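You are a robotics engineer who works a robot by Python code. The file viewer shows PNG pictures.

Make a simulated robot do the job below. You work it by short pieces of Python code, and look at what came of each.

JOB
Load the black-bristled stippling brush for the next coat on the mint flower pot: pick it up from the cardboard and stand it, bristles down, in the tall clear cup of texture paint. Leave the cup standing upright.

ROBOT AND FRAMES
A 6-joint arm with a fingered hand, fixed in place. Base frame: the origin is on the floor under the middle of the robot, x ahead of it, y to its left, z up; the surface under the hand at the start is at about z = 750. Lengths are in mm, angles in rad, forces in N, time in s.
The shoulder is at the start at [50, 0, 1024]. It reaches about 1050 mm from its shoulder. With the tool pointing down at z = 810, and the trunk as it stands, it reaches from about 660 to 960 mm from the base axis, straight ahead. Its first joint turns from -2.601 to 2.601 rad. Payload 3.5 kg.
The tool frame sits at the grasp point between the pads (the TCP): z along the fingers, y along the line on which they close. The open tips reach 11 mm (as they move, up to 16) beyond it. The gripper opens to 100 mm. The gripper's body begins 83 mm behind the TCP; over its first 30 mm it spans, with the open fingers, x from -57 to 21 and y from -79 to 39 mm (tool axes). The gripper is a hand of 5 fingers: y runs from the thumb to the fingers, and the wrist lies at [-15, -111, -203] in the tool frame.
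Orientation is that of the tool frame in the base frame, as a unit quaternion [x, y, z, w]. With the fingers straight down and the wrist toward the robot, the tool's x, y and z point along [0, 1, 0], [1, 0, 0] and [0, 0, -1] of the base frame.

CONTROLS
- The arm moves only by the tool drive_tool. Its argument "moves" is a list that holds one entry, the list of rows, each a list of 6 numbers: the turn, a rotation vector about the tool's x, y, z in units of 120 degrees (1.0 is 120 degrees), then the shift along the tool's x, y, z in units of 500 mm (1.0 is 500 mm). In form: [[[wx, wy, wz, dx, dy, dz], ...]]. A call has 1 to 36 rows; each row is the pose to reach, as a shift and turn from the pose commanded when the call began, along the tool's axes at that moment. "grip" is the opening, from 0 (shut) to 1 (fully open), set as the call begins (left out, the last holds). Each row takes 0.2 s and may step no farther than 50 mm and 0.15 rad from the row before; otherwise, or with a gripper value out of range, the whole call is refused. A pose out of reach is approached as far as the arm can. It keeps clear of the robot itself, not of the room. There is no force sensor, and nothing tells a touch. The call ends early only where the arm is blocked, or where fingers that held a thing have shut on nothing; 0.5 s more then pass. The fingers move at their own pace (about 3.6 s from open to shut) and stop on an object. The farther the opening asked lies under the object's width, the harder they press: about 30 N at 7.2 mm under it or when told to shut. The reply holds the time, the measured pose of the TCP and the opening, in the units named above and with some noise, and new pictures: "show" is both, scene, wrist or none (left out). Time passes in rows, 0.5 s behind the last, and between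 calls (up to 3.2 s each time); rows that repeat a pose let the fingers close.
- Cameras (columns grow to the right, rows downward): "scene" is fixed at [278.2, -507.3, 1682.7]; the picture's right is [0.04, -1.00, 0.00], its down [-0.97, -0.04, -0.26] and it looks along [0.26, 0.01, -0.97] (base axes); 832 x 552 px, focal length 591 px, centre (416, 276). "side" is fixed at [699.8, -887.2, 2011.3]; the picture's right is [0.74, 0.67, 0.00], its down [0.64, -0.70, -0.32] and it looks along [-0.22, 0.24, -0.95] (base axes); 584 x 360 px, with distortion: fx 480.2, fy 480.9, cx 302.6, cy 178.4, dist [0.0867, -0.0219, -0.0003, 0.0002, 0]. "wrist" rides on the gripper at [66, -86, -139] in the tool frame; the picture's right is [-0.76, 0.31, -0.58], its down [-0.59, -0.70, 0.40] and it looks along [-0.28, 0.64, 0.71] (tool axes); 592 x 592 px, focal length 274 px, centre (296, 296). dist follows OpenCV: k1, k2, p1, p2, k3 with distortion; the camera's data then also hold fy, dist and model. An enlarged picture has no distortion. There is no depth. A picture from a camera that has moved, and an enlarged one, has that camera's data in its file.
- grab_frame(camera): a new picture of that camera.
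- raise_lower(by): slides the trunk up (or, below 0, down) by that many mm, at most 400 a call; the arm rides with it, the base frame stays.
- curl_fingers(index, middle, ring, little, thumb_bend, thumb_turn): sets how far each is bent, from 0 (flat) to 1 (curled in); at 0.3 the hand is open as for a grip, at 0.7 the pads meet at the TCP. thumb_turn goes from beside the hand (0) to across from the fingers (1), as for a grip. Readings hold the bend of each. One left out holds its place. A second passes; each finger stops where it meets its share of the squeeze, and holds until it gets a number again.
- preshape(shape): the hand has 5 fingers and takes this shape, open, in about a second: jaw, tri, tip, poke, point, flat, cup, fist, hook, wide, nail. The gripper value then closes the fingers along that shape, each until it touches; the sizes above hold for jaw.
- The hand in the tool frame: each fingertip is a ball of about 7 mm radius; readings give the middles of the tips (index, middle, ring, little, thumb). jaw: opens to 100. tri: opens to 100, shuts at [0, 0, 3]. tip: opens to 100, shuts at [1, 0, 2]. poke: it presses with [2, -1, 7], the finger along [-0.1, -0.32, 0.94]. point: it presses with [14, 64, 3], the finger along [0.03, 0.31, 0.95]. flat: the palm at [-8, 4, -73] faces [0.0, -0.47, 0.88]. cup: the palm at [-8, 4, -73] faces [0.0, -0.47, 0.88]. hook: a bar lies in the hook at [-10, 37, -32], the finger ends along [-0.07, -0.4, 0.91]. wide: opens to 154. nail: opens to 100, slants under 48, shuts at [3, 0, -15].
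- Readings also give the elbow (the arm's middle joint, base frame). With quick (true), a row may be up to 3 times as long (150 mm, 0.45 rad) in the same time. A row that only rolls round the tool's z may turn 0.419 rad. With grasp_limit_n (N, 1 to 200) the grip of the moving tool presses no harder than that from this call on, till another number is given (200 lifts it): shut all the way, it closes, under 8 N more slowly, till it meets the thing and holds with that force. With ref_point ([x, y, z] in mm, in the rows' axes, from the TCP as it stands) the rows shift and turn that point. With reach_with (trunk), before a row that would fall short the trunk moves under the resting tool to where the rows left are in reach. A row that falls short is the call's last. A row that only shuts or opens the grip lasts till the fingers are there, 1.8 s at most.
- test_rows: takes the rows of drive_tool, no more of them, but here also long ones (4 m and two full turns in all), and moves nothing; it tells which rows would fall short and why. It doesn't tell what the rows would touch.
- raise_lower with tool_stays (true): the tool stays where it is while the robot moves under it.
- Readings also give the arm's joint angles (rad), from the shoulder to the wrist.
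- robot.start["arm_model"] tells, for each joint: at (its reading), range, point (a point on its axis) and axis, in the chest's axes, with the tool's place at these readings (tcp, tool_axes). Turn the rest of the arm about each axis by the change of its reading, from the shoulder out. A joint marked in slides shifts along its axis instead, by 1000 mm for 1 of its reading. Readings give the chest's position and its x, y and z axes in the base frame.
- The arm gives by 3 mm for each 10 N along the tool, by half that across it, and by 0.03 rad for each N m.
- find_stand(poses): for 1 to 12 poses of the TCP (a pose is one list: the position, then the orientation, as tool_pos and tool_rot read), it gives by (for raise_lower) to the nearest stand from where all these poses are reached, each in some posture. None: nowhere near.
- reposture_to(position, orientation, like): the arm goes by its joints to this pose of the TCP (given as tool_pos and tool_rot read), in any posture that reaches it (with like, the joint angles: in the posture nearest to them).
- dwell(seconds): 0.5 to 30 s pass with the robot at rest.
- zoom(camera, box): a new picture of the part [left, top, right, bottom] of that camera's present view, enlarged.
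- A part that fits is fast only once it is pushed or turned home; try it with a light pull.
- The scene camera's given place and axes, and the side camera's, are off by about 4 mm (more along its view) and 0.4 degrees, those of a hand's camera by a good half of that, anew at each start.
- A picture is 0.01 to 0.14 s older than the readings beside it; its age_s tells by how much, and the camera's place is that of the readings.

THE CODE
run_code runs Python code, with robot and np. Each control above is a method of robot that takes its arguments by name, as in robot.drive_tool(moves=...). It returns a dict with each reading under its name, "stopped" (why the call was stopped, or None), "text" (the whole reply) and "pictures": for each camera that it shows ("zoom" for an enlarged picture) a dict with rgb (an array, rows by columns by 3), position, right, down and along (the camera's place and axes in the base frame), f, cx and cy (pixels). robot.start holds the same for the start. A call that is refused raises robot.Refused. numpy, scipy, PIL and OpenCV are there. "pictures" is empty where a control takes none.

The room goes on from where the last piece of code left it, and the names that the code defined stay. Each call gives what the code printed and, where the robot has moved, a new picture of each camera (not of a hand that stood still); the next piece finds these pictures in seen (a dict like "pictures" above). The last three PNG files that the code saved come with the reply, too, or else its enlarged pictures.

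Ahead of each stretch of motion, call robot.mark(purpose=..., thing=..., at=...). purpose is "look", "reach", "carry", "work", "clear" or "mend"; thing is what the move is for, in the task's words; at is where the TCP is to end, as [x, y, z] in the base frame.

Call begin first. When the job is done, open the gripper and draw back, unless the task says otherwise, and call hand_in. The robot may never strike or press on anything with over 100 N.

Request:
begin()

```text
The code runs in /workdir/runs/start0.
time_s: 0.0
tool_pos: [704.8, -232.3, 1050.8]
tool_rot: [0.707, 0.707, 0.0, 0.0]
grip_width: 99.8
shape: jaw
bend: [0.3, 0.3, 0.3, 0.3, 0.3, 0.98]
fingertips: [[5.5, 55.1, -0.1], [-10.7, 56.3, 3.9], [-29.0, 56.9, 0.1], [-43.0, 53.5, -20.2], [-0.6, -57.6, 3.1]]
joint angles: [0.428, 1.936, 0.0, 0.161, 0.258, -1.342, -0.408]
elbow: [511.6, -208.1, 1220.3]
trunk travel left (down, up): [-519.0, 191.0]
chest position: [-0.5, -0.0, 1025.3]
chest axes: [[1.0, 0.0002, 0.0006], [-0.0002, 1.0, -0.0001], [-0.0006, 0.0001, 1.0]]
at 0 s; pictures: scene, wrist, side
```

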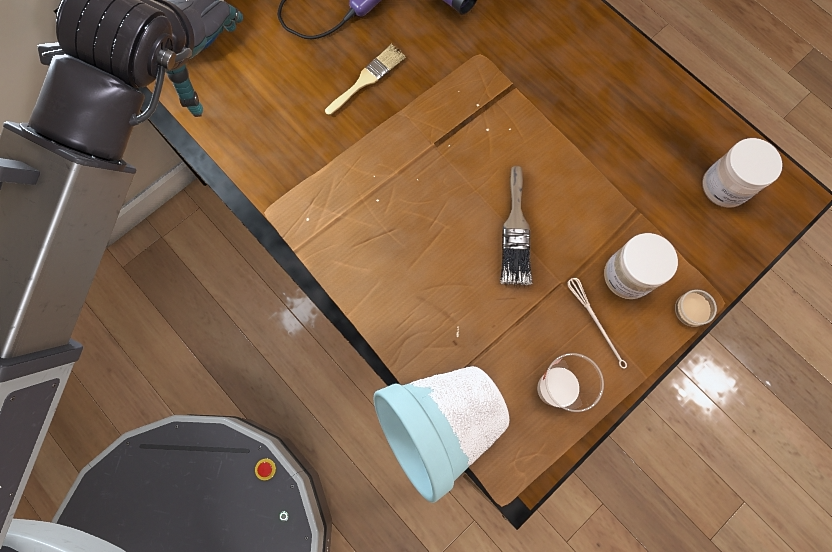

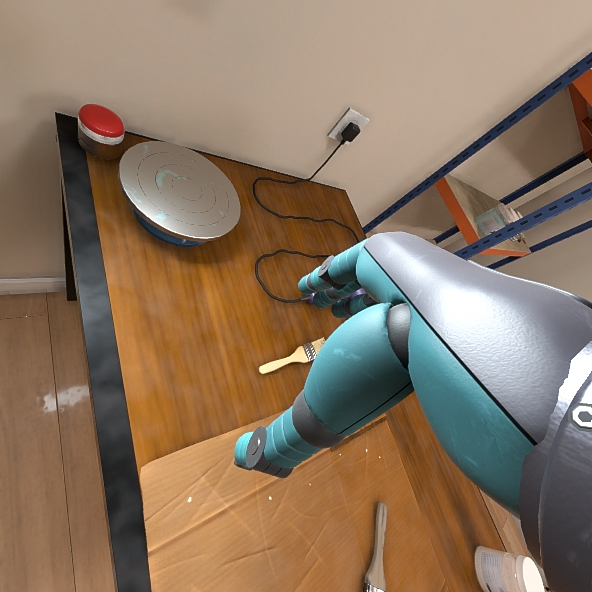

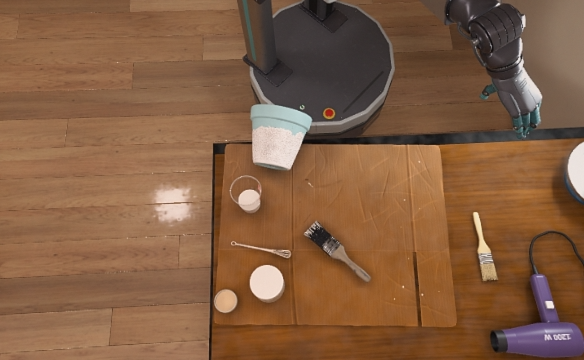

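```python
print(robot.start.keys())
print(robot.start['arm_model'])
from PIL import Image
for k,v in robot.start['pictures'].items():
    print(k,{a:b for a,b in v.items() if a!='rgb'})
z1=robot.zoom(camera='scene',box=[450,150,590,300]);
z2=robot.zoom(camera='scene',box=[515,330,625,430]);
z3=robot.zoom(camera='side',box=[215,160,285,230]);
for z in (z1,z2,z3): print({a:(b if a!='rgb' else b.shape) for a,b in z['pictures']['zoom'].items()})
```

```text
dict_keys(['stopped', 'text', 'time_s', 'tool_pos', 'tool_rot', 'grip_width', 'shape', 'bend', 'fingertips', 'joint angles', 'elbow', 'trunk travel left (down, up)', 'chest position', 'chest axes', 'pictures', 'arm_model'])
{'at': [0.42673, 1.93644, 0.0, 0.1604, 0.25866, -1.34268, -0.40823], 'range': [[-2.56563, 2.56563], [0.66323, 2.40855], [0.0, 0.0], [0.0, 0.33161], [-2.86234, 2.86234], [-2.00713, 2.00713], [-3.00197, 3.00197]], 'point': [[50.6, -0.1, -129.7], [50.6, -0.1, 0.3], [356.8, -139.3, 128.8], [510.2, -209.0, 193.2], [510.2, -209.0, 193.2], [595.2, -247.7, 228.9], [634.3, -247.7, 176.9]], 'axis': [[-0.0006, 0.0001, -1.0], [-0.4139, -0.9103, 0.0002], [0.0, 0.0, 0.0], [0.8504, -0.3866, 0.3569], [0.8504, -0.3866, 0.3569], [-0.317, -0.9179, -0.2388], [0.6013, 0.0001, -0.799]], 'slides': [False, False, False, True, False, False, False], 'tcp': [706.3, -232.7, 25.8], 'tool_axes': [[-0.0002, 1.0, 0.0001], [1.0, 0.0002, -0.0006], [-0.0006, 0.0001, -1.0]]}
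scene {'position': array([ 278.2, -507.3, 1682.7]), 'right': array([ 0.0381, -0.9993,  0.    ]), 'down': array([-0.9657, -0.0368, -0.2572]), 'along': array([ 0.257 ,  0.0098, -0.9664]), 'f': 590.6, 'cx': 416.0, 'cy': 276.0, 'age_s': 0.07}
wrist {'position': array([ 619.2, -166.1, 1189.5]), 'right': array([ 0.3065, -0.757 ,  0.5771]), 'down': array([-0.7026, -0.5888, -0.3993]), 'along': array([ 0.6421, -0.2832, -0.7124]), 'f': 274.2, 'cx': 296.0, 'cy': 296.0, 'age_s': 0.033}
side {'position': array([ 699.8, -887.2, 2011.3]), 'right': array([0.7386, 0.6741, 0.    ]), 'down': array([ 0.6385, -0.6996, -0.3208]), 'along': array([-0.2163,  0.237 , -0.9471]), 'f': 480.2, 'cx': 302.6, 'cy': 178.4, 'fy': 480.9, 'dist': array([ 0.0867, -0.0219, -0.0003,  0.0002,  0.    ]), 'model': 'radial', 'age_s': 0.083}
{'position': array([ 278.2, -507.3, 1682.7]), 'right': array([ 0.0381, -0.9993,  0.    ]), 'down': array([-0.9657, -0.0368, -0.2572]), 'along': array([ 0.257 ,  0.0098, -0.9664]), 'f': 2173.4, 'cx': 33.3, 'cy': 463.7, 'age_s': 0.07, 'rgb': (552, 832, 3)}
{'position': array([ 278.2, -507.3, 1682.7]), 'right': array([ 0.0381, -0.9993,  0.    ]), 'down': array([-0.9657, -0.0368, -0.2572]), 'along': array([ 0.257 ,  0.0098, -0.9664]), 'f': 3260.2, 'cx': -434.1, 'cy': -298.1, 'age_s': 0.07, 'rgb': (552, 832, 3)}
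{'position': array([ 699.8, -887.2, 2011.3]), 'right': array([0.7386, 0.6741, 0.    ]), 'down': array([ 0.6385, -0.6996, -0.3208]), 'along': array([-0.2163,  0.237 , -0.9471]), 'f': 2472.9, 'cx': 562.2, 'cy': 94.3, 'age_s': 0.083, 'rgb': (359, 584, 3)}
at 0 s; pictures: 002_zoom.png, 003_zoom.png, 004_zoom.png
```

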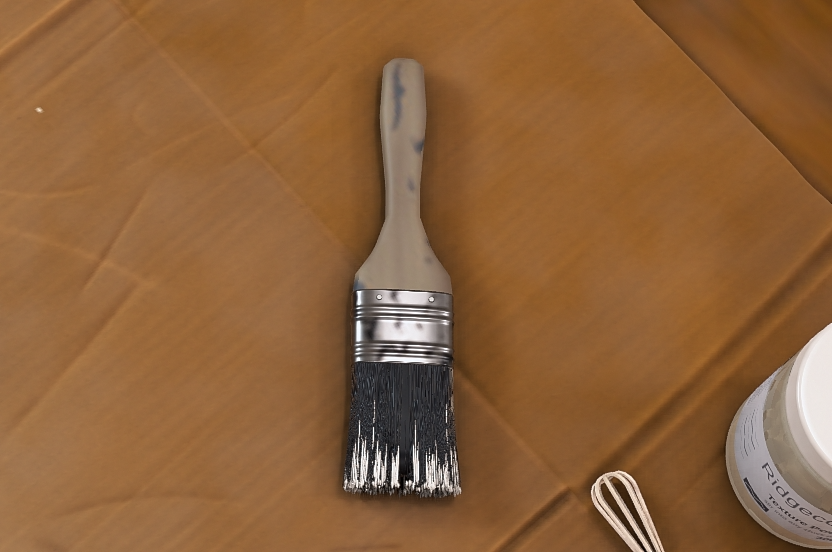

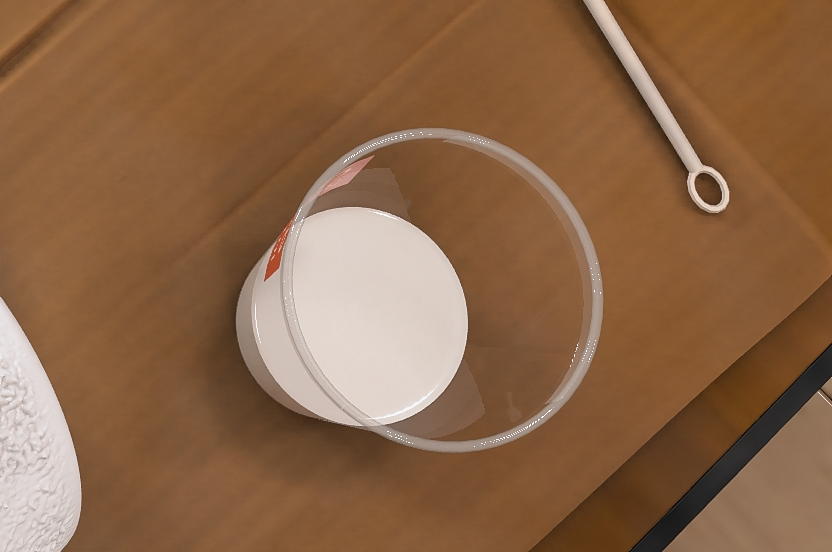

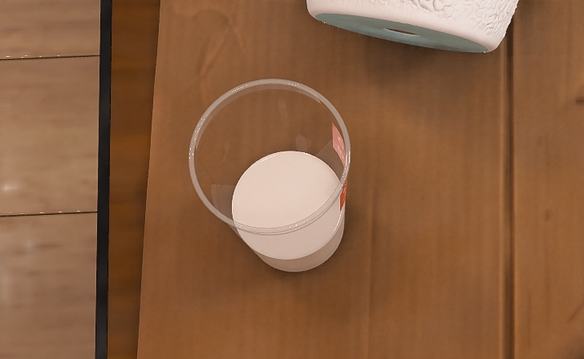

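```python
Z1,Z2,Z3=[z['pictures']['zoom'] for z in (z1,z2,z3)]
Z4=robot.zoom(camera='side',box=[295,212,380,290])['pictures']['zoom']
Z5=robot.zoom(camera='wrist',box=[320,480,432,592])['pictures']['zoom']
Z6=robot.zoom(camera='scene',box=[360,330,620,540])['pictures']['zoom']
for z in (Z4,Z5,Z6): print({a:(b if a!='rgb' else b.shape) for a,b in z.items()})
```

```text
{'position': array([ 699.8, -887.2, 2011.3]), 'right': array([0.7386, 0.6741, 0.    ]), 'down': array([ 0.6385, -0.6996, -0.3208]), 'along': array([-0.2163,  0.237 , -0.9471]), 'f': 2226.9, 'cx': 130.7, 'cy': -155.2, 'age_s': 0.083, 'rgb': (359, 584, 3)}
{'position': array([ 619.2, -166.1, 1189.5]), 'right': array([ 0.3065, -0.757 ,  0.5771]), 'down': array([-0.7026, -0.5888, -0.3993]), 'along': array([ 0.6421, -0.2832, -0.7124]), 'f': 1449.4, 'cx': -126.9, 'cy': -972.6, 'age_s': 0.033, 'rgb': (592, 592, 3)}
{'position': array([ 278.2, -507.3, 1682.7]), 'right': array([ 0.0381, -0.9993,  0.    ]), 'down': array([-0.9657, -0.0368, -0.2572]), 'along': array([ 0.257 ,  0.0098, -0.9664]), 'f': 1552.5, 'cx': 221.5, 'cy': -141.9, 'age_s': 0.07, 'rgb': (552, 832, 3)}
at 0 s; pictures: 005_zoom.png, 006_zoom.png, 007_zoom.png
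```

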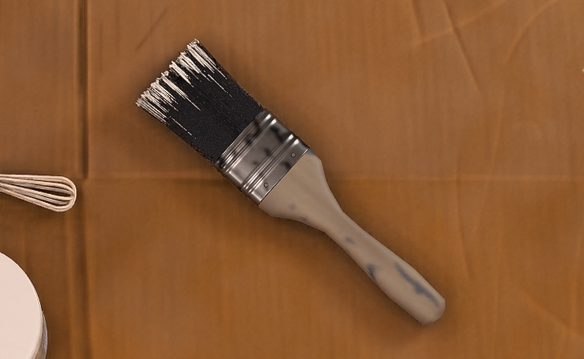

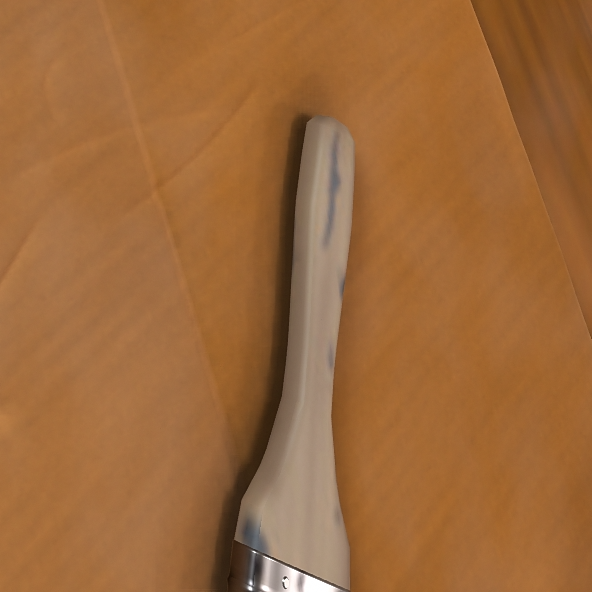

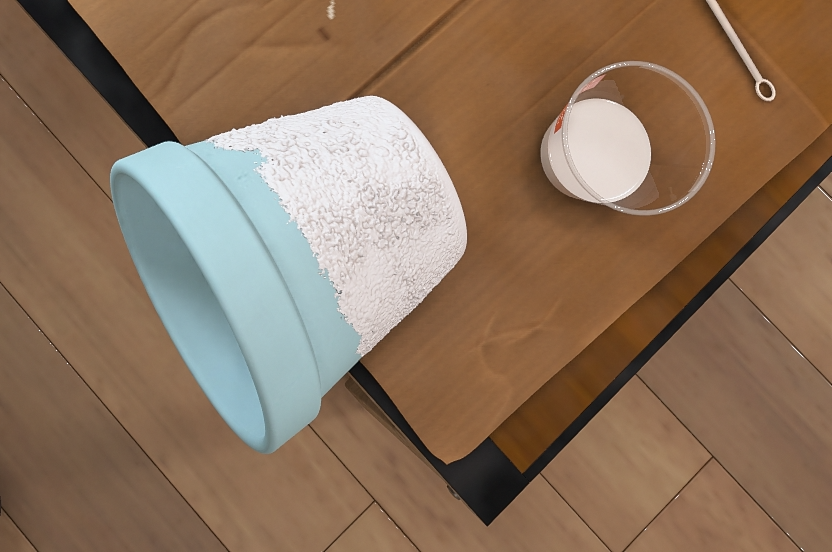

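```python
from scipy.spatial.transform import Rotation as Rot
import cv2
def ray(c,u,v):
    x=(u-c['cx'])/c['f']; y=(v-c['cy'])/c.get('fy',c['f'])
    if 'dist' in c:
        x,y=cv2.undistortPoints(np.array([[[x,y]]],float),np.eye(3),np.array(c['dist']))[0,0]
    d=c['right']*x+c['down']*y+c['along']; return np.array(c['position'],float),d/np.linalg.norm(d)
def onz(c,u,v,z):
    p,d=ray(c,u,v); return p+d*(z-p[2])/d[2]
def tri(*obs):
    A=np.zeros((3,3));b=np.zeros(3);rs=[ray(*o) for o in obs]
    for p,d in rs:
        M=np.eye(3)-np.outer(d,d);A+=M;b+=M@p
    X=np.linalg.solve(A,b)
    return X,[round(float(np.linalg.norm(np.cross(X-p,d))),1) for p,d in rs]
def proj(c,X):
    q=np.asarray(X,float)-c['position']; z=q@c['along']; x=q@c['right']/z; y=q@c['down']/z
    if 'dist' in c:
        k1,k2,p1,p2,k3=c['dist']; r=x*x+y*y; s=1+k1*r+k2*r*r
        x,y=x*s+2*p1*x*y+p2*(r+2*x*x),y*s+p1*(r+2*y*y)+2*p2*x*y
    return np.stack([c['cx']+c['f']*x,c['cy']+c.get('fy',c['f'])*y],-1)
np.set_printoptions(precision=3,suppress=True,linewidth=150)
S=robot.start['pictures']
print('handle end',tri((Z1,403,60),(Z4,435,314)), tri((Z1,403,60),(Z4,435,314),(Z5,335,121)))
print('rivet L',tri((Z1,379,297),(Z4,293,155)),tri((Z1,379,297),(Z4,293,155),(Z5,286,582)))
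print('rivet R',tri((Z1,431,299),(Z4,266,184)))
print('bristle L',tri((Z1,344,491),(Z4,196,39)))
print('bristle R',tri((Z1,461,494),(Z4,136,101)))
print('rim c',tri((Z2,442,290),(Z3,270.5,157)))
print('paint c',tri((Z2,360,316),(Z3,288,205)))
print('whisk ring',tri((Z2,708,189),(S['side'],233.5,243)))
print('table corner',tri((S['scene'],518,529),(S['side'],213,143)))
print('dots',tri((S['scene'],487.5,129.5),(S['side'],403.5,286),(S['wrist'],366.5,451)))
print('dots',tri((S['scene'],307.5,219.5),(S['wrist'],189,499)),tri((S['scene'],377.5,200.5),(S['wrist'],270,498)))
print('rim dia',onz(Z2,281,290,860)-onz(Z2,604,290,860), onz(Z3,189,157,860)-onz(Z3,352,157,860))
```

```text
handle end (array([ 723.821, -662.192,  757.525]), [0.6, 0.6]) (array([ 724.176, -662.589,  762.451]), [2.6, 1.2, 3.0])
rivet L (array([ 606.843, -649.553,  760.545]), [0.4, 0.4]) (array([ 606.862, -650.391,  768.797]), [3.4, 0.9, 2.7])
rivet R (array([ 606.442, -672.541,  761.714]), [0.5, 0.5])
bristle L (array([ 519.493, -634.886,  750.609]), [1.0, 1.0])
bristle R (array([ 519.017, -685.925,  754.503]), [0.9, 0.9])
rim c (array([ 354.229, -720.473,  865.434]), [1.4, 1.4])
paint c (array([ 353.936, -720.328,  780.715]), [1.1, 1.1])
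whisk ring (array([ 396.488, -828.485,  746.742]), [1.2, 1.2])
table corner (array([ 147.296, -663.229,  738.884]), [0.9, 0.9])
dots (array([ 796.985, -612.878,  752.77 ]), [2.2, 1.0, 1.4])
dots (array([ 618.031, -314.316,  753.865]), [2.4, 2.4]) (array([ 656.204, -428.989,  754.817]), [2.3, 2.3])
rim dia [-3.066 80.422  0.   ] [-58.677 -53.553   0.   ]
at 0 s; pictures: none, as the robot has not moved
```

```python
AM=robot.start['arm_model']
q0=np.array(AM['at']);PT=np.array(AM['point']);AX=np.array(AM['axis']);RG=np.array(AM['range'])
def fk(q,chest):
    R=np.eye(3);t=np.zeros(3)
    for i in range(7):
        if i==2: continue
        a=AX[i]/np.linalg.norm(AX[i]);d=q[i]-q0[i]
        if AM['slides'][i]: Ri=np.eye(3);ti=a*1000*d
        else: Ri=Rot.from_rotvec(a*d).as_matrix();ti=PT[i]-Ri@PT[i]
        t=R@ti+t;R=R@Ri
    return R@np.array(AM['tcp'])+t+np.array(chest),R@np.array(AM['tool_axes']).T
from scipy.optimize import least_squares
def ik(p,R,chest,qi):
    def f(q):
        pp,RR=fk(q,chest);return np.r_[pp-p,300*Rot.from_matrix(RR@R.T).as_rotvec(),q[2]]
    s=least_squares(f,qi);return s.x
chest0=robot.start['chest position']
Rd=np.array([[1,0,0],[0,-1,0],[0,0,-1.]]).T
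def Rg(ty,tx,yaw): return Rot.from_euler('z',yaw,degrees=True).as_matrix()@Rot.from_euler('y',-ty,degrees=True).as_matrix()@Rot.from_euler('x',-tx,degrees=True).as_matrix()@Rd
for a in [(0,0,0),(7,4,0),(7,4,6),(5,4,8),(6,5,8),(8,5,8)]:
    R=Rg(*a);p=np.array([693,-662,768.])
    print(a,p+R@[-15,-111,-203],ik(p,R,chest0,q0), robot.find_stand(poses=[list(p)+list(Rot.from_matrix(R).as_quat())])['text'])
Z7=robot.zoom(camera='side',box=[225,95,335,185])['pictures']['zoom']
Z8=robot.zoom(camera='scene',box=[470,158,565,250])['pictures']['zoom']
Z9=robot.zoom(camera='side',box=[440,0,584,145])['pictures']['zoom']
```

```text
(0, 0, 0) [ 678. -551.  971.] [ 0.72   1.506  0.     0.357 -0.53  -1.106  0.996] by: None
(7, 4, 0) [ 654.376 -537.11   959.483] [ 0.726  1.49  -0.     0.331 -0.546 -0.972  1.083] by: None
(7, 4, 6) [ 641.533 -541.831  959.483] [ 0.741  1.489 -0.     0.325 -0.481 -0.912  0.955] by: None
(5, 4, 8) [ 644.012 -542.767  960.714] [ 0.74   1.491 -0.     0.327 -0.48  -0.92   0.906] by: None
(6, 5, 8) [ 640.444 -539.855  957.93 ] [ 0.74   1.487  0.     0.323 -0.489 -0.895  0.924] by: None
(8, 5, 8) [ 633.901 -540.775  956.592] [ 0.747  1.485 -0.     0.319 -0.465 -0.869  0.928] by: None
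at 0 s; pictures: scene, wrist, side, 014_zoom.png, 015_zoom.png, 016_zoom.png
```

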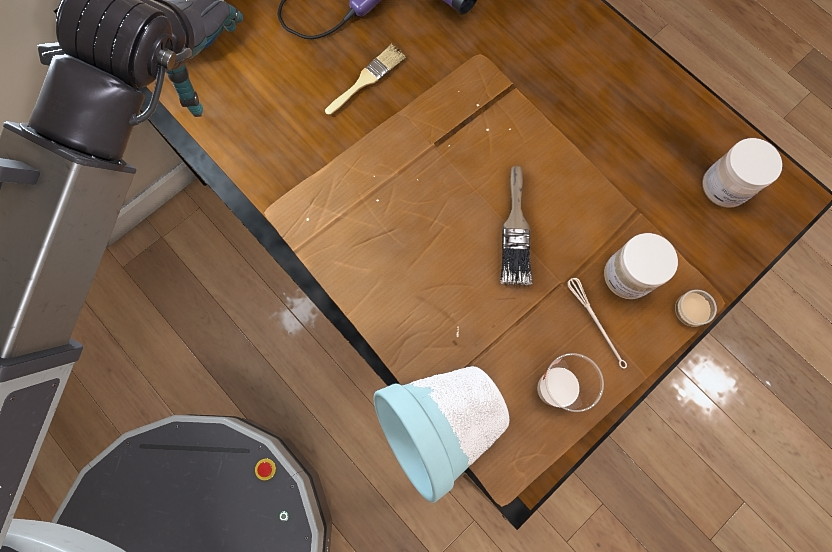

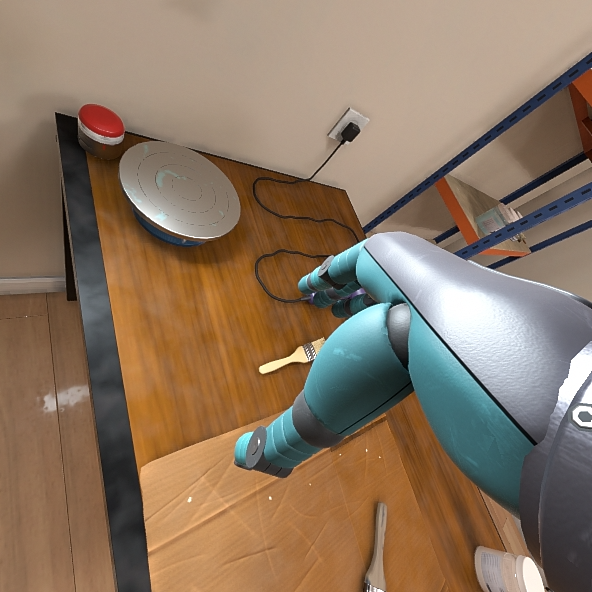

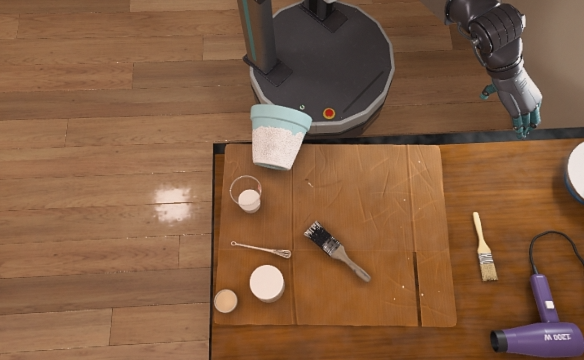

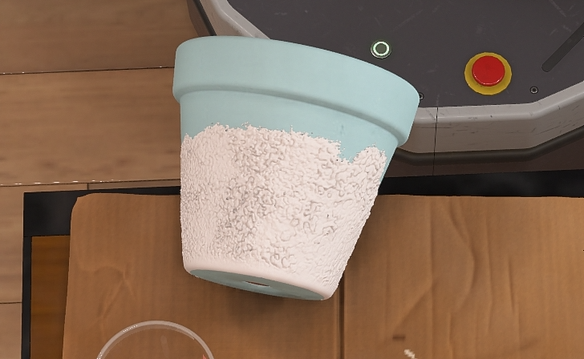

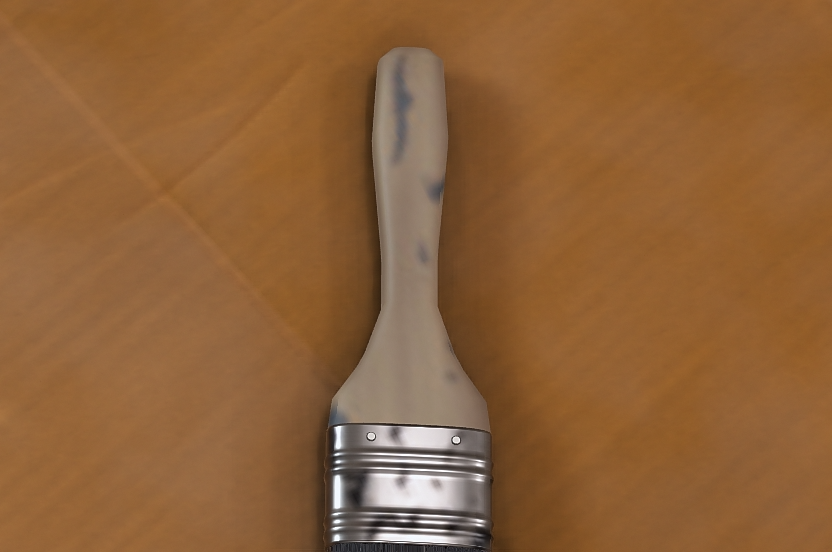

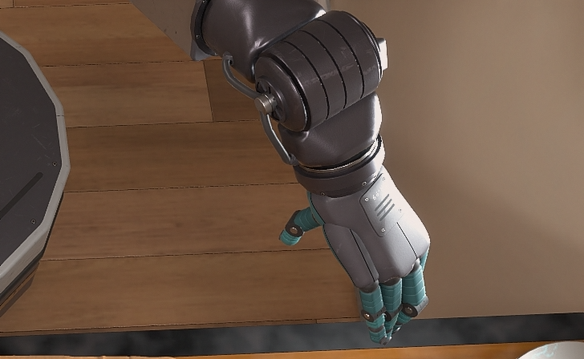

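```python
cmd_p=np.array(robot.start['tool_pos'],float);cmd_R=Rot.from_quat(robot.start['tool_rot']).as_matrix()
def rows_for(poses):
    out=[]
    for p,R in poses:
        w=Rot.from_matrix(cmd_R.T@R).as_rotvec()/np.radians(120); d=cmd_R.T@(np.asarray(p,float)-cmd_p)/500
        out.append([float(x) for x in np.r_[w,d]])
    return out
for a in [(0,0,0),(7,4,0),(7,4,6),(6,5,8),(8,5,8),(8,8,8),(10,8,15)]:
    R=Rg(*a);p=np.array([693,-662,768.])
    print(a,ik(p,R,chest0,q0)[3],robot.test_rows(moves=[rows_for([(p+[0,0,80],R),(p,R)])])['text'])
print('pot base ctr',tri((Z6,425,178),(Z7,256,282)))
print('pot rim ctr',tri((Z6,190,308),(Z7,298,72)))
print('pot rim R',tri((Z6,116,163),(Z7,419,97)),'L',tri((Z6,268,453),(Z7,177,47)))
print('notch',tri((Z6,262,156),(Z7,342,158)))
```

```text
(0, 0, 0) 0.35695718998565823 would fall short: row 1, 2 (row 1: joint 3 at its end (1 is at the shoulder); short by 22.0 mm and 0.07 rad; no clear posture reaches the last pose from here; it does with the tool turned by [-0.367, -0.367, 0.0] rad about the base axes; with reach_with the robot looks for a place from which the rows are in reach)
fingertips at the last pose, as now bent (base frame): [[700.0, -717.0, 767.0], [683.0, -719.0, 763.0], [666.0, -719.0, 767.0], [651.0, -715.0, 788.0], [694.0, -604.0, 764.0]]
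(7, 4, 0) 0.33096917277900295 every row is in reach
fingertips at the last pose, as now bent (base frame): [[699.0, -717.0, 772.0], [683.0, -719.0, 766.0], [666.0, -719.0, 768.0], [648.0, -714.0, 787.0], [695.0, -605.0, 760.0]]
(7, 4, 6) 0.32459369594926657 every row is in reach
fingertips at the last pose, as now bent (base frame): [[705.0, -716.0, 772.0], [689.0, -720.0, 766.0], [672.0, -722.0, 768.0], [654.0, -718.0, 787.0], [689.0, -605.0, 760.0]]
(6, 5, 8) 0.3225871241975249 every row is in reach
fingertips at the last pose, as now bent (base frame): [[707.0, -716.0, 773.0], [691.0, -720.0, 767.0], [674.0, -722.0, 769.0], [656.0, -719.0, 788.0], [687.0, -605.0, 759.0]]
(8, 5, 8) 0.3185233410733514 every row is in reach
fingertips at the last pose, as now bent (base frame): [[707.0, -716.0, 773.0], [691.0, -720.0, 767.0], [674.0, -722.0, 769.0], [655.0, -719.0, 787.0], [687.0, -605.0, 760.0]]
(8, 8, 8) 0.3121567804860512 every row is in reach
fingertips at the last pose, as now bent (base frame): [[706.0, -716.0, 776.0], [691.0, -720.0, 770.0], [673.0, -722.0, 771.0], [655.0, -718.0, 789.0], [688.0, -606.0, 757.0]]
(10, 8, 15) 0.30325962786890404 every row is in reach
fingertips at the last pose, as now bent (base frame): [[712.0, -714.0, 776.0], [698.0, -720.0, 769.0], [681.0, -724.0, 770.0], [661.0, -722.0, 788.0], [681.0, -607.0, 757.0]]
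pot base ctr (array([ 334.672, -616.658,  800.78 ]), [2.8, 2.8])
pot rim ctr (array([ 259.229, -490.737,  824.445]), [0.8, 0.8])
pot rim R (array([ 332.855, -447.826,  822.912]), [0.1, 0.1]) L (array([ 188.876, -534.596,  832.22 ]), [0.1, 0.1])
notch (array([ 336.613, -526.87 ,  858.658]), [0.9, 0.9])
at 0 s; pictures: scene, wrist, side
```

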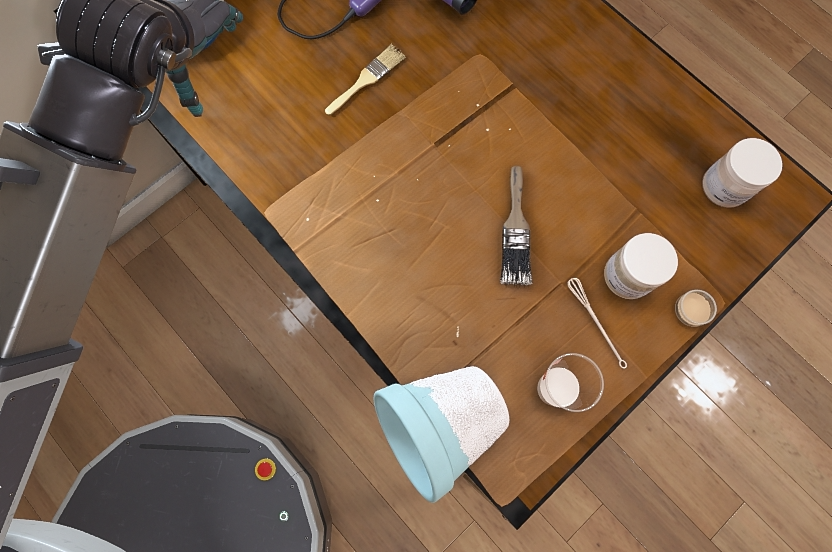

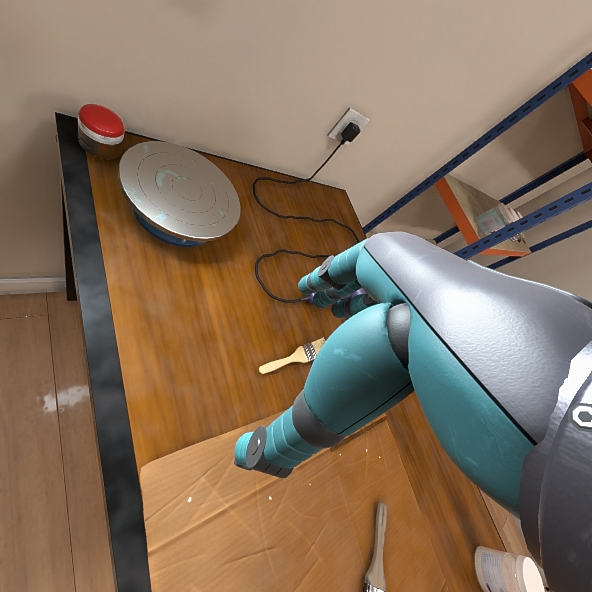

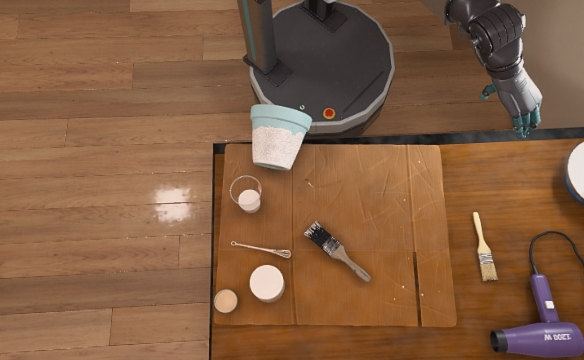

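```python
from scipy.spatial.transform import Slerp
LOG=[]
def go(poses,grip=None,**kw):
    global cmd_p,cmd_R,last
    a=dict(moves=[rows_for(poses)],**kw)
    if grip is not None:a['grip']=grip
    r=robot.drive_tool(**a); last=r
    cmd_p=np.array(poses[-1][0],float);cmd_R=poses[-1][1].copy()
    Rm=Rot.from_quat(r['tool_rot']).as_matrix()
    print(r['text']);print('stopped',r['stopped'],'err',np.array(r['tool_pos'])-cmd_p,Rot.from_matrix(Rm@cmd_R.T).as_rotvec())
    LOG.append(r);return r
def ease(n):
    t=np.arange(1,n+1)/n; return 0.6*(t*t*(3-2*t))+0.4*t
def bez(P,s):
    P=[np.array(p,float) for p in P]
    while len(P)>1:P=[a*(1-s)+b*s for a,b in zip(P[:-1],P[1:])]
    return P[0]
def slerp(A,B,s): return Rot.from_rotvec(Rot.from_matrix(B@A.T).as_rotvec()*s).as_matrix()@A
def path(ctrl,R,n): return [(bez([cmd_p]+list(ctrl),s),slerp(cmd_R,R,s)) for s in ease(n)]
def steps(ps):
    a=[(cmd_p,cmd_R)]+ps
    return max(np.linalg.norm(x[0]-y[0]) for x,y in zip(a[:-1],a[1:])),max(Rot.from_matrix(x[1]@y[1].T).magnitude() for x,y in zip(a[:-1],a[1:]))
RG1=Rg(7,4,6)
ps=path([[690,-640,960],[693,-662,825]],RG1,16)
print(steps(ps));t=robot.test_rows(moves=[rows_for(ps)])['text'];print(t)
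if t.startswith('every'):
    robot.mark(purpose='reach',thing='black-bristled stippling brush',at=[693,-662,767])
    print(robot.preshape(shape='tri')['text'])
    go(ps,grip=0.45)
```

```text
(np.float64(47.19289610172539), 0.1194767977720577)
every row is in reach
fingertips at the last pose, as now bent (base frame): [[705.0, -716.0, 829.0], [689.0, -720.0, 823.0], [672.0, -722.0, 825.0], [654.0, -718.0, 844.0], [689.0, -605.0, 817.0]]
time_s: 0.9
tool_pos: [705.1, -232.3, 1051.0]
tool_rot: [0.707, 0.707, 0.001, 0.0]
grip_width: 99.9
shape: tri
bend: [0.31, 0.3, 0.91, 0.92, 0.29, 0.98]
fingertips: [[8.3, 54.6, 0.0], [-9.0, 57.5, 3.9], [-23.6, -15.3, -34.9], [-35.3, -14.5, -41.7], [-0.6, -57.6, 3.1]]
joint angles: [0.426, 1.937, 0.0, 0.161, 0.258, -1.342, -0.408]
elbow: [510.5, -208.4, 1217.7]
trunk travel left (down, up): [-519.0, 191.0]
chest position: [-0.5, -0.0, 1025.3]
chest axes: [[1.0, 0.0, 0.0006], [0.0, 1.0, -0.0001], [-0.0006, 0.0001, 1.0]]
time_s: 5.1
tool_pos: [694.0, -662.2, 824.6]
tool_rot: [0.996, 0.05, 0.064, 0.03]
grip_width: 45.1
shape: tri
bend: [0.52, 0.52, 0.94, 0.96, 0.52, 1.0]
fingertips: [[8.0, 29.7, 4.0], [-9.0, 30.0, 3.8], [-23.3, -17.4, -41.1], [-32.7, -16.4, -49.4], [0.4, -30.8, 2.6]]
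joint angles: [0.74, 1.56, 0.0, 0.323, -0.456, -0.977, 0.918]
elbow: [571.4, -473.7, 1020.0]
joints allow a turn about the tool's z of: [0.175, -1.222]
trunk travel left (down, up): [-519.0, 191.0]
chest position: [-0.2, -1.4, 1023.4]
chest axes: [[1.0, 0.0, 0.0006], [0.0, 1.0, 0.0006], [-0.0006, -0.0006, 1.0]]
stopped None err [ 1.  -0.2 -0.4] [ 0.003 -0.002  0.   ]
at 5 s; pictures: scene, wrist, side
```

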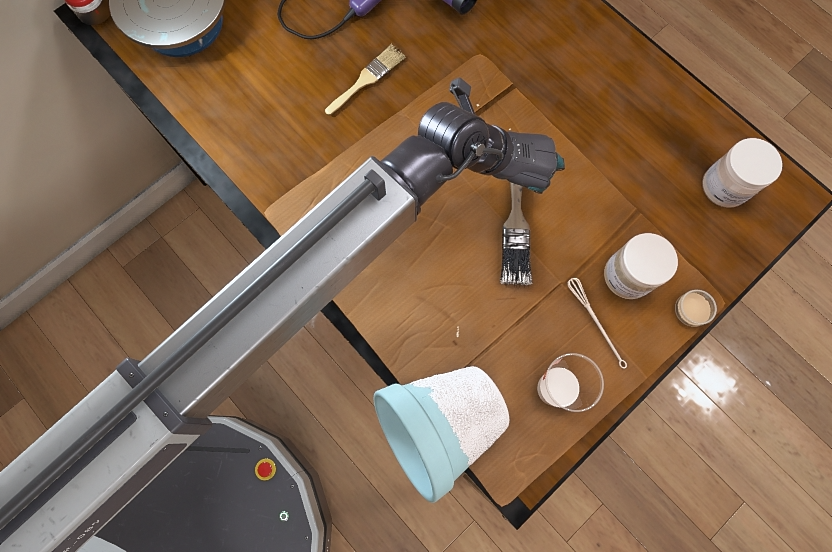

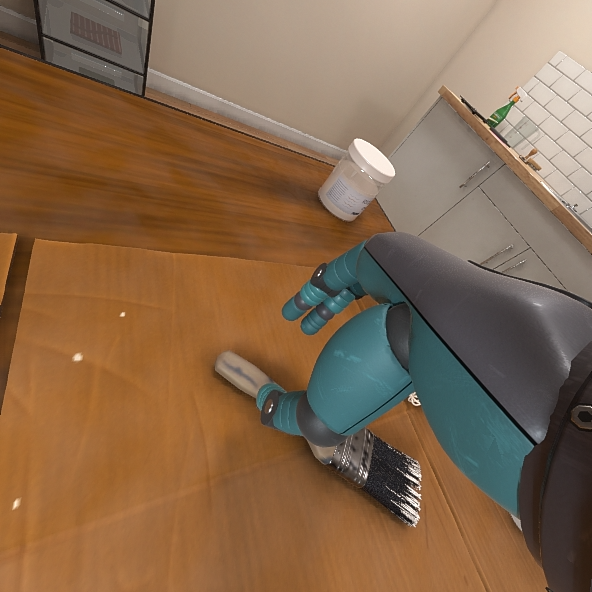

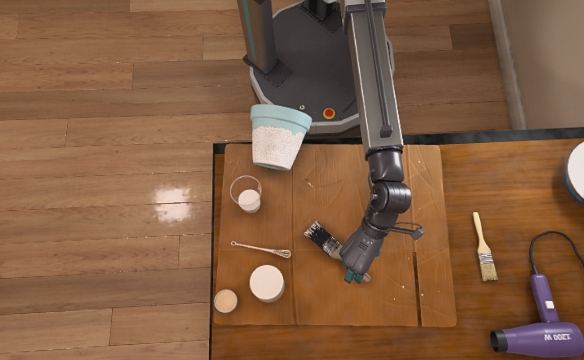

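```python
S1=dict(seen)
W1=robot.zoom(camera='wrist',box=[200,270,350,420])['pictures']['zoom']
W2=robot.zoom(camera='wrist',box=[295,405,430,540])['pictures']['zoom']
W3=robot.zoom(camera='side',box=[310,220,400,295])['pictures']['zoom']
def blob(c,u,v,r=4):
    im=c['rgb'].astype(float)[...,2];u0,v0=int(round(u)),int(round(v))
    w=im[v0-r:v0+r+1,u0-r:u0+r+1];w=np.clip(w-np.median(w)-0.25*(w.max()-np.median(w)),0,None)
    yy,xx=np.mgrid[v0-r:v0+r+1,u0-r:u0+r+1]
    return (c,(w*xx).sum()/w.sum()+.5,(w*yy).sum()/w.sum()+.5)
dots={}
for n,(u,v) in dict(a=(77,357),b=(122,314),c=(16,503)).items():
    o=blob(S1['wrist'],u,v,9);X=onz(*o,753)
    dots[n]=[o]+[blob(S[k],*proj(S[k],X),4) for k in ('wrist','scene','side')]
    print(n,X,[np.round(d[1:],1) for d in dots[n]],[proj(S[k],X) for k in ('wrist','scene','side')])
    print(tri(*dots[n][:2]),tri(*dots[n][2:]),tri(*dots[n]))
```

```text
a [ 799.279 -613.037  753.   ] [array([ 77.8, 357.5]), array([366.6, 450.4]), array([487.6, 129.9]), array([403.2, 286.9])] [array([366.201, 450.125]), array([487.877, 126.998]), array([403.812, 286.441])]
(array([ 798.725, -612.698,  754.457]), [0.1, 0.1]) (array([ 799.332, -613.287,  743.391]), [0.5, 0.5]) (array([ 798.56 , -613.984,  750.809]), [1.4, 2.0, 3.4, 0.7])
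b [ 801.986 -651.891  753.   ] [array([122.8, 314.6]), array([379.8, 457.2]), array([510. , 129.3]), array([394.5, 299. ])] [array([379.274, 456.818]), array([510.142, 126.366]), array([395.1  , 298.783])]
(array([ 801.077, -650.949,  755.251]), [0.2, 0.2]) (array([ 801.388, -652.306,  744.633]), [0.7, 0.7]) (array([ 800.898, -652.766,  751.451]), [1.6, 1.9, 3.4, 0.4])
c [ 764.872 -546.909  753.   ] [array([ 16., 504.]), array([340.4, 454.5]), array([449.2, 145.7]), array([408.5, 258.6])] [array([339.359, 454.504]), array([449.551, 143.58 ]), array([409.17 , 258.064])]
(array([ 764.74 , -547.056,  755.577]), [0.3, 0.3]) (array([ 764.857, -546.888,  745.137]), [0.1, 0.1]) (array([ 764.239, -547.751,  752.244]), [1.2, 2.2, 2.9, 1.1])
at 5 s; pictures: 030_zoom.png, 031_zoom.png, 032_zoom.png
```

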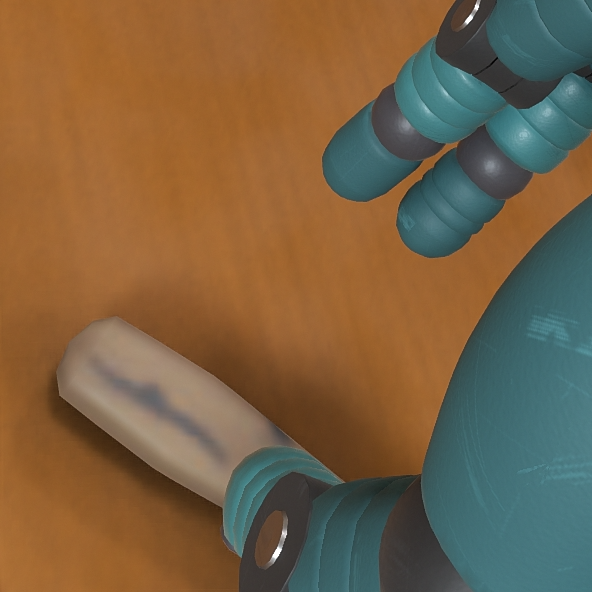

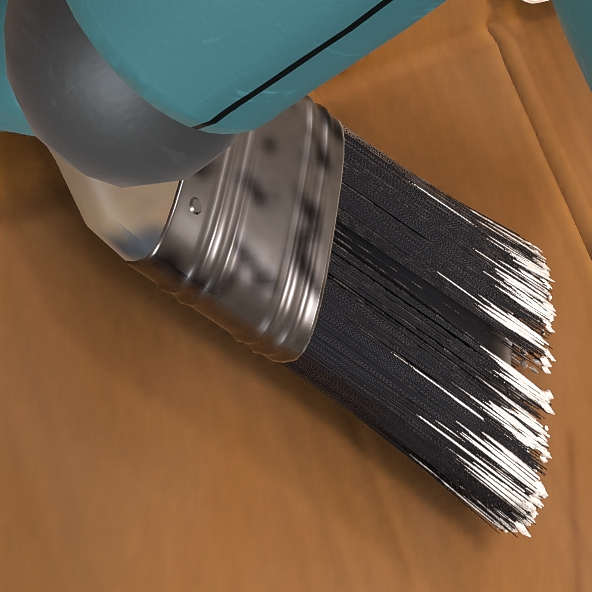

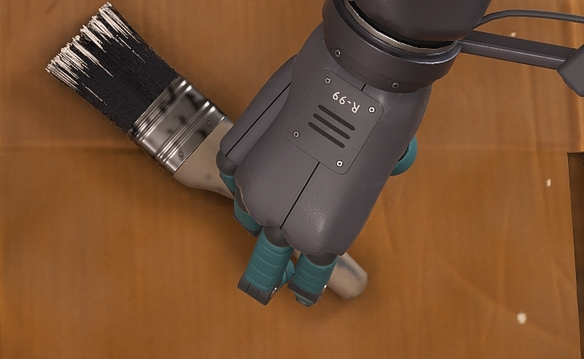

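```python
for n,(u,v) in dict(d=(189,499),e=(270,498)).items():
    o=blob(S['wrist'],u,v,5);X=onz(*o,754)
    dots[n]=[o]+[blob(S['scene'],*(proj(S['scene'],X)+[0,2]),4),blob(S['side'],*proj(S['side'],X),3)]
    print(n,tri(*dots[n]))
feat=dict(dots)
feat['rivL']=[(Z8,371.5,436.5),(Z4,293,155),(Z5,286,582.5),(W2,195,206)]
feat['rivR']=[(Z8,456.5,440),(Z4,266,184)]
feat['mark']=[(Z8,405,99),(Z5,336,180),(W1,152,397)]
feat['markend']=[(Z8,396,162),(Z5,326,248),(W1,224,459)]
feat['brL']=[(Z1,345,491),(Z4,196,39),(W2,529,534)]
feat['brR']=[(Z1,461,494),(Z4,136,101),(W2,544,253)]
feat['rim']=[(Z2,442,290),(Z3,270.5,157)]
feat['paint']=[(Z2,360,316),(Z3,288,205)]
def cid(c):
    p=c['position']
    return 0 if abs(p[2]-1682.7)<1 else 1 if abs(p[2]-2011.3)<1 else 2
def corr(c,x):
    k=cid(c);d=x[6*k:6*k+6];B=np.array([c['right'],c['down'],c['along']]).T
    B2=B@Rot.from_rotvec(d[3:]).as_matrix();o={a:b for a,b in c.items()}
    o['position']=np.array(c['position'])+B@d[:3];o['right'],o['down'],o['along']=B2.T;return o
Rm=Rot.from_quat(last['tool_rot']).as_matrix();pm=np.array(last['tool_pos'])
tips=pm+np.array(last['fingertips'])@Rm.T
print('tips proj',proj(W1,tips),proj(W3,tips))
known=[(tips[0],(W1,358,165)),(tips[1],(W1,431,223))]
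def ba():
    names=list(feat);X0=np.concatenate([tri(*feat[n])[0] for n in names])
    sig=np.r_[[3,3,5,.005,.005,.005]*2,[1.5,1.5,2.5,.003,.003,.003]]
    def f(x):
        r=list(x[:18]/sig)
        for i,n in enumerate(names):
            X=x[18+3*i:21+3*i]
            for c,u,v in feat[n]:
                s=[0.0006,0.0008,0.002][cid(c)]*(2.5 if n.startswith('br') else 1)
                r+=list((proj(corr(c,x),X)-[u,v])/c['f']/s)
        for X,(c,u,v) in known: r+=list((proj(corr(c,x),X)-[u,v])/c['f']/([.001,.001,0.005][cid(c)]))
        zs=np.array([x[20+3*names.index(n)] for n in 'abcde']);r+=list((zs-zs.mean())/0.4)
        return np.array(r)
    s=least_squares(f,np.r_[np.zeros(18),X0],x_scale=np.r_[sig,np.ones(len(X0))])
    sd=np.sqrt(np.diag(np.linalg.inv(s.jac.T@s.jac)))
    print('cost',s.cost,len(s.fun)-len(s.x));print(s.x[:18].reshape(3,6))
    for i,n in enumerate(names):print(n,s.x[18+3*i:21+3*i],sd[18+3*i:21+3*i])
    return s.x[:18]
CX=ba()
C=lambda c:corr(c,CX)
for n,uv in dict(end=(411,48),wl=(372,140),wr=(448,140),nl=(381,305),nr=(438,305),fl=(326,480),fr=(493,480)).items(): print(n,onz(C(Z8),*uv,764))
```

```text
d (array([ 618.693, -315.753,  751.938]), [2.2, 3.4, 1.4])
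e (array([ 657.402, -430.21 ,  752.383]), [2.0, 3.2, 1.4])
tips proj [[368.182 163.368]
 [440.438 215.337]
 [639.251 448.699]
 [741.679 467.486]
 [281.    503.801]] [[309.921 289.801]
 [281.643 270.653]
 [314.579 154.863]
 [298.396 140.708]
 [363.823 186.071]]
cost 6.12828758148208 50
[[ 1.086 -1.891  3.748  0.004  0.002 -0.004]
 [-0.132 -0.062 -1.062  0.     0.001 -0.001]
 [ 1.188 -0.9   -0.488 -0.     0.001  0.003]]
a [ 798.842 -613.858  755.246] [0.747 1.078 1.785]
b [ 801.397 -652.592  755.314] [0.768 1.167 1.775]
c [ 764.822 -547.92   755.441] [0.637 0.896 1.77 ]
d [ 620.271 -316.742  755.325] [0.759 0.858 1.792]
e [ 658.835 -430.807  755.384] [0.701 0.89  1.783]
rivL [ 608.67  -650.624  771.74 ] [0.59  0.877 1.586]
rivR [ 608.018 -673.173  773.559] [0.96  1.056 2.828]
mark [ 708.96  -659.775  770.517] [0.612 1.097 1.822]
markend [ 690.378 -657.807  769.898] [0.598 1.049 1.77 ]
brL [ 521.757 -637.289  765.249] [1.231 1.05  2.073]
brR [ 521.663 -686.492  766.699] [1.238 1.219 2.168]
rim [ 358.643 -720.825  876.841] [1.114 1.161 3.244]
paint [ 358.764 -720.672  793.98 ] [1.123 1.191 3.548]
end [ 727.912 -662.781  764.   ]
wl [ 699.329 -651.796  764.   ]
wr [ 700.247 -673.058  764.   ]
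nl [ 650.046 -654.293  764.   ]
nr [ 650.723 -670.033  764.   ]
fl [ 598.4   -639.292  764.   ]
fr [ 600.349 -684.78   764.   ]
at 5 s; pictures: none, as the robot has not moved
```

```python
RG2=Rg(8,4.5,7)
PG=np.array([703.5,-662.3,768.0])
ps=path([[702,-662.3,805],PG],RG2,6)
print(steps(ps),ik(PG,RG2,last['chest position'],np.array(last['joint angles'])));t=robot.test_rows(moves=[rows_for(ps)])['text'];print(t)
if t.startswith('every'):
    robot.mark(purpose='reach',thing='black-bristled stippling brush',at=[float(x) for x in PG])
    go(ps)
    W4=robot.zoom(camera='wrist',box=[210,275,370,435])['pictures']['zoom']
    W5=robot.zoom(camera='side',box=[320,230,400,300])['pictures']['zoom']
    W6=robot.zoom(camera='scene',box=[470,130,580,240])['pictures']['zoom']
    def tipsb(r): return np.array(r['tool_pos'])+np.array(r['fingertips'])@Rot.from_quat(r['tool_rot']).as_matrix().T
    print(tipsb(last))
```

```text
(np.float64(12.928856063787054), 0.0053641192763422) [ 0.736  1.489 -0.     0.327 -0.473 -0.892  0.952]
every row is in reach
fingertips at the last pose, as now bent (base frame): [[717.0, -691.0, 767.0], [699.0, -693.0, 765.0], [674.0, -646.0, 803.0], [663.0, -648.0, 810.0], [702.0, -633.0, 762.0]]
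time_s: 6.7
tool_pos: [705.6, -663.1, 768.1]
tool_rot: [0.995, 0.058, 0.073, 0.035]
grip_width: 45.1
shape: tri
bend: [0.52, 0.52, 0.94, 0.96, 0.52, 1.0]
fingertips: [[9.1, 30.0, 4.0], [-9.0, 30.0, 3.8], [-23.3, -17.4, -41.1], [-32.7, -16.4, -49.4], [0.4, -30.8, 2.6]]
joint angles: [0.737, 1.489, 0.0, 0.33, -0.469, -0.89, 0.951]
elbow: [576.9, -474.9, 967.0]
joints allow a turn about the tool's z of: [0.0, -1.047]
trunk travel left (down, up): [-519.0, 191.0]
chest position: [-0.2, -1.4, 1023.4]
chest axes: [[1.0, 0.0, 0.0006], [0.0, 1.0, 0.0006], [-0.0006, -0.0006, 1.0]]
stopped None err [ 2.1 -0.8  0.1] [-0.    -0.002 -0.   ]
[[ 718.449 -691.973  767.781]
 [ 700.633 -694.142  765.423]
 [ 674.648 -646.153  804.012]
 [ 664.282 -647.77   810.953]
 [ 702.984 -632.694  763.184]]
at 7 s; pictures: scene, wrist, side, 035_zoom.png, 036_zoom.png, 037_zoom.png
```

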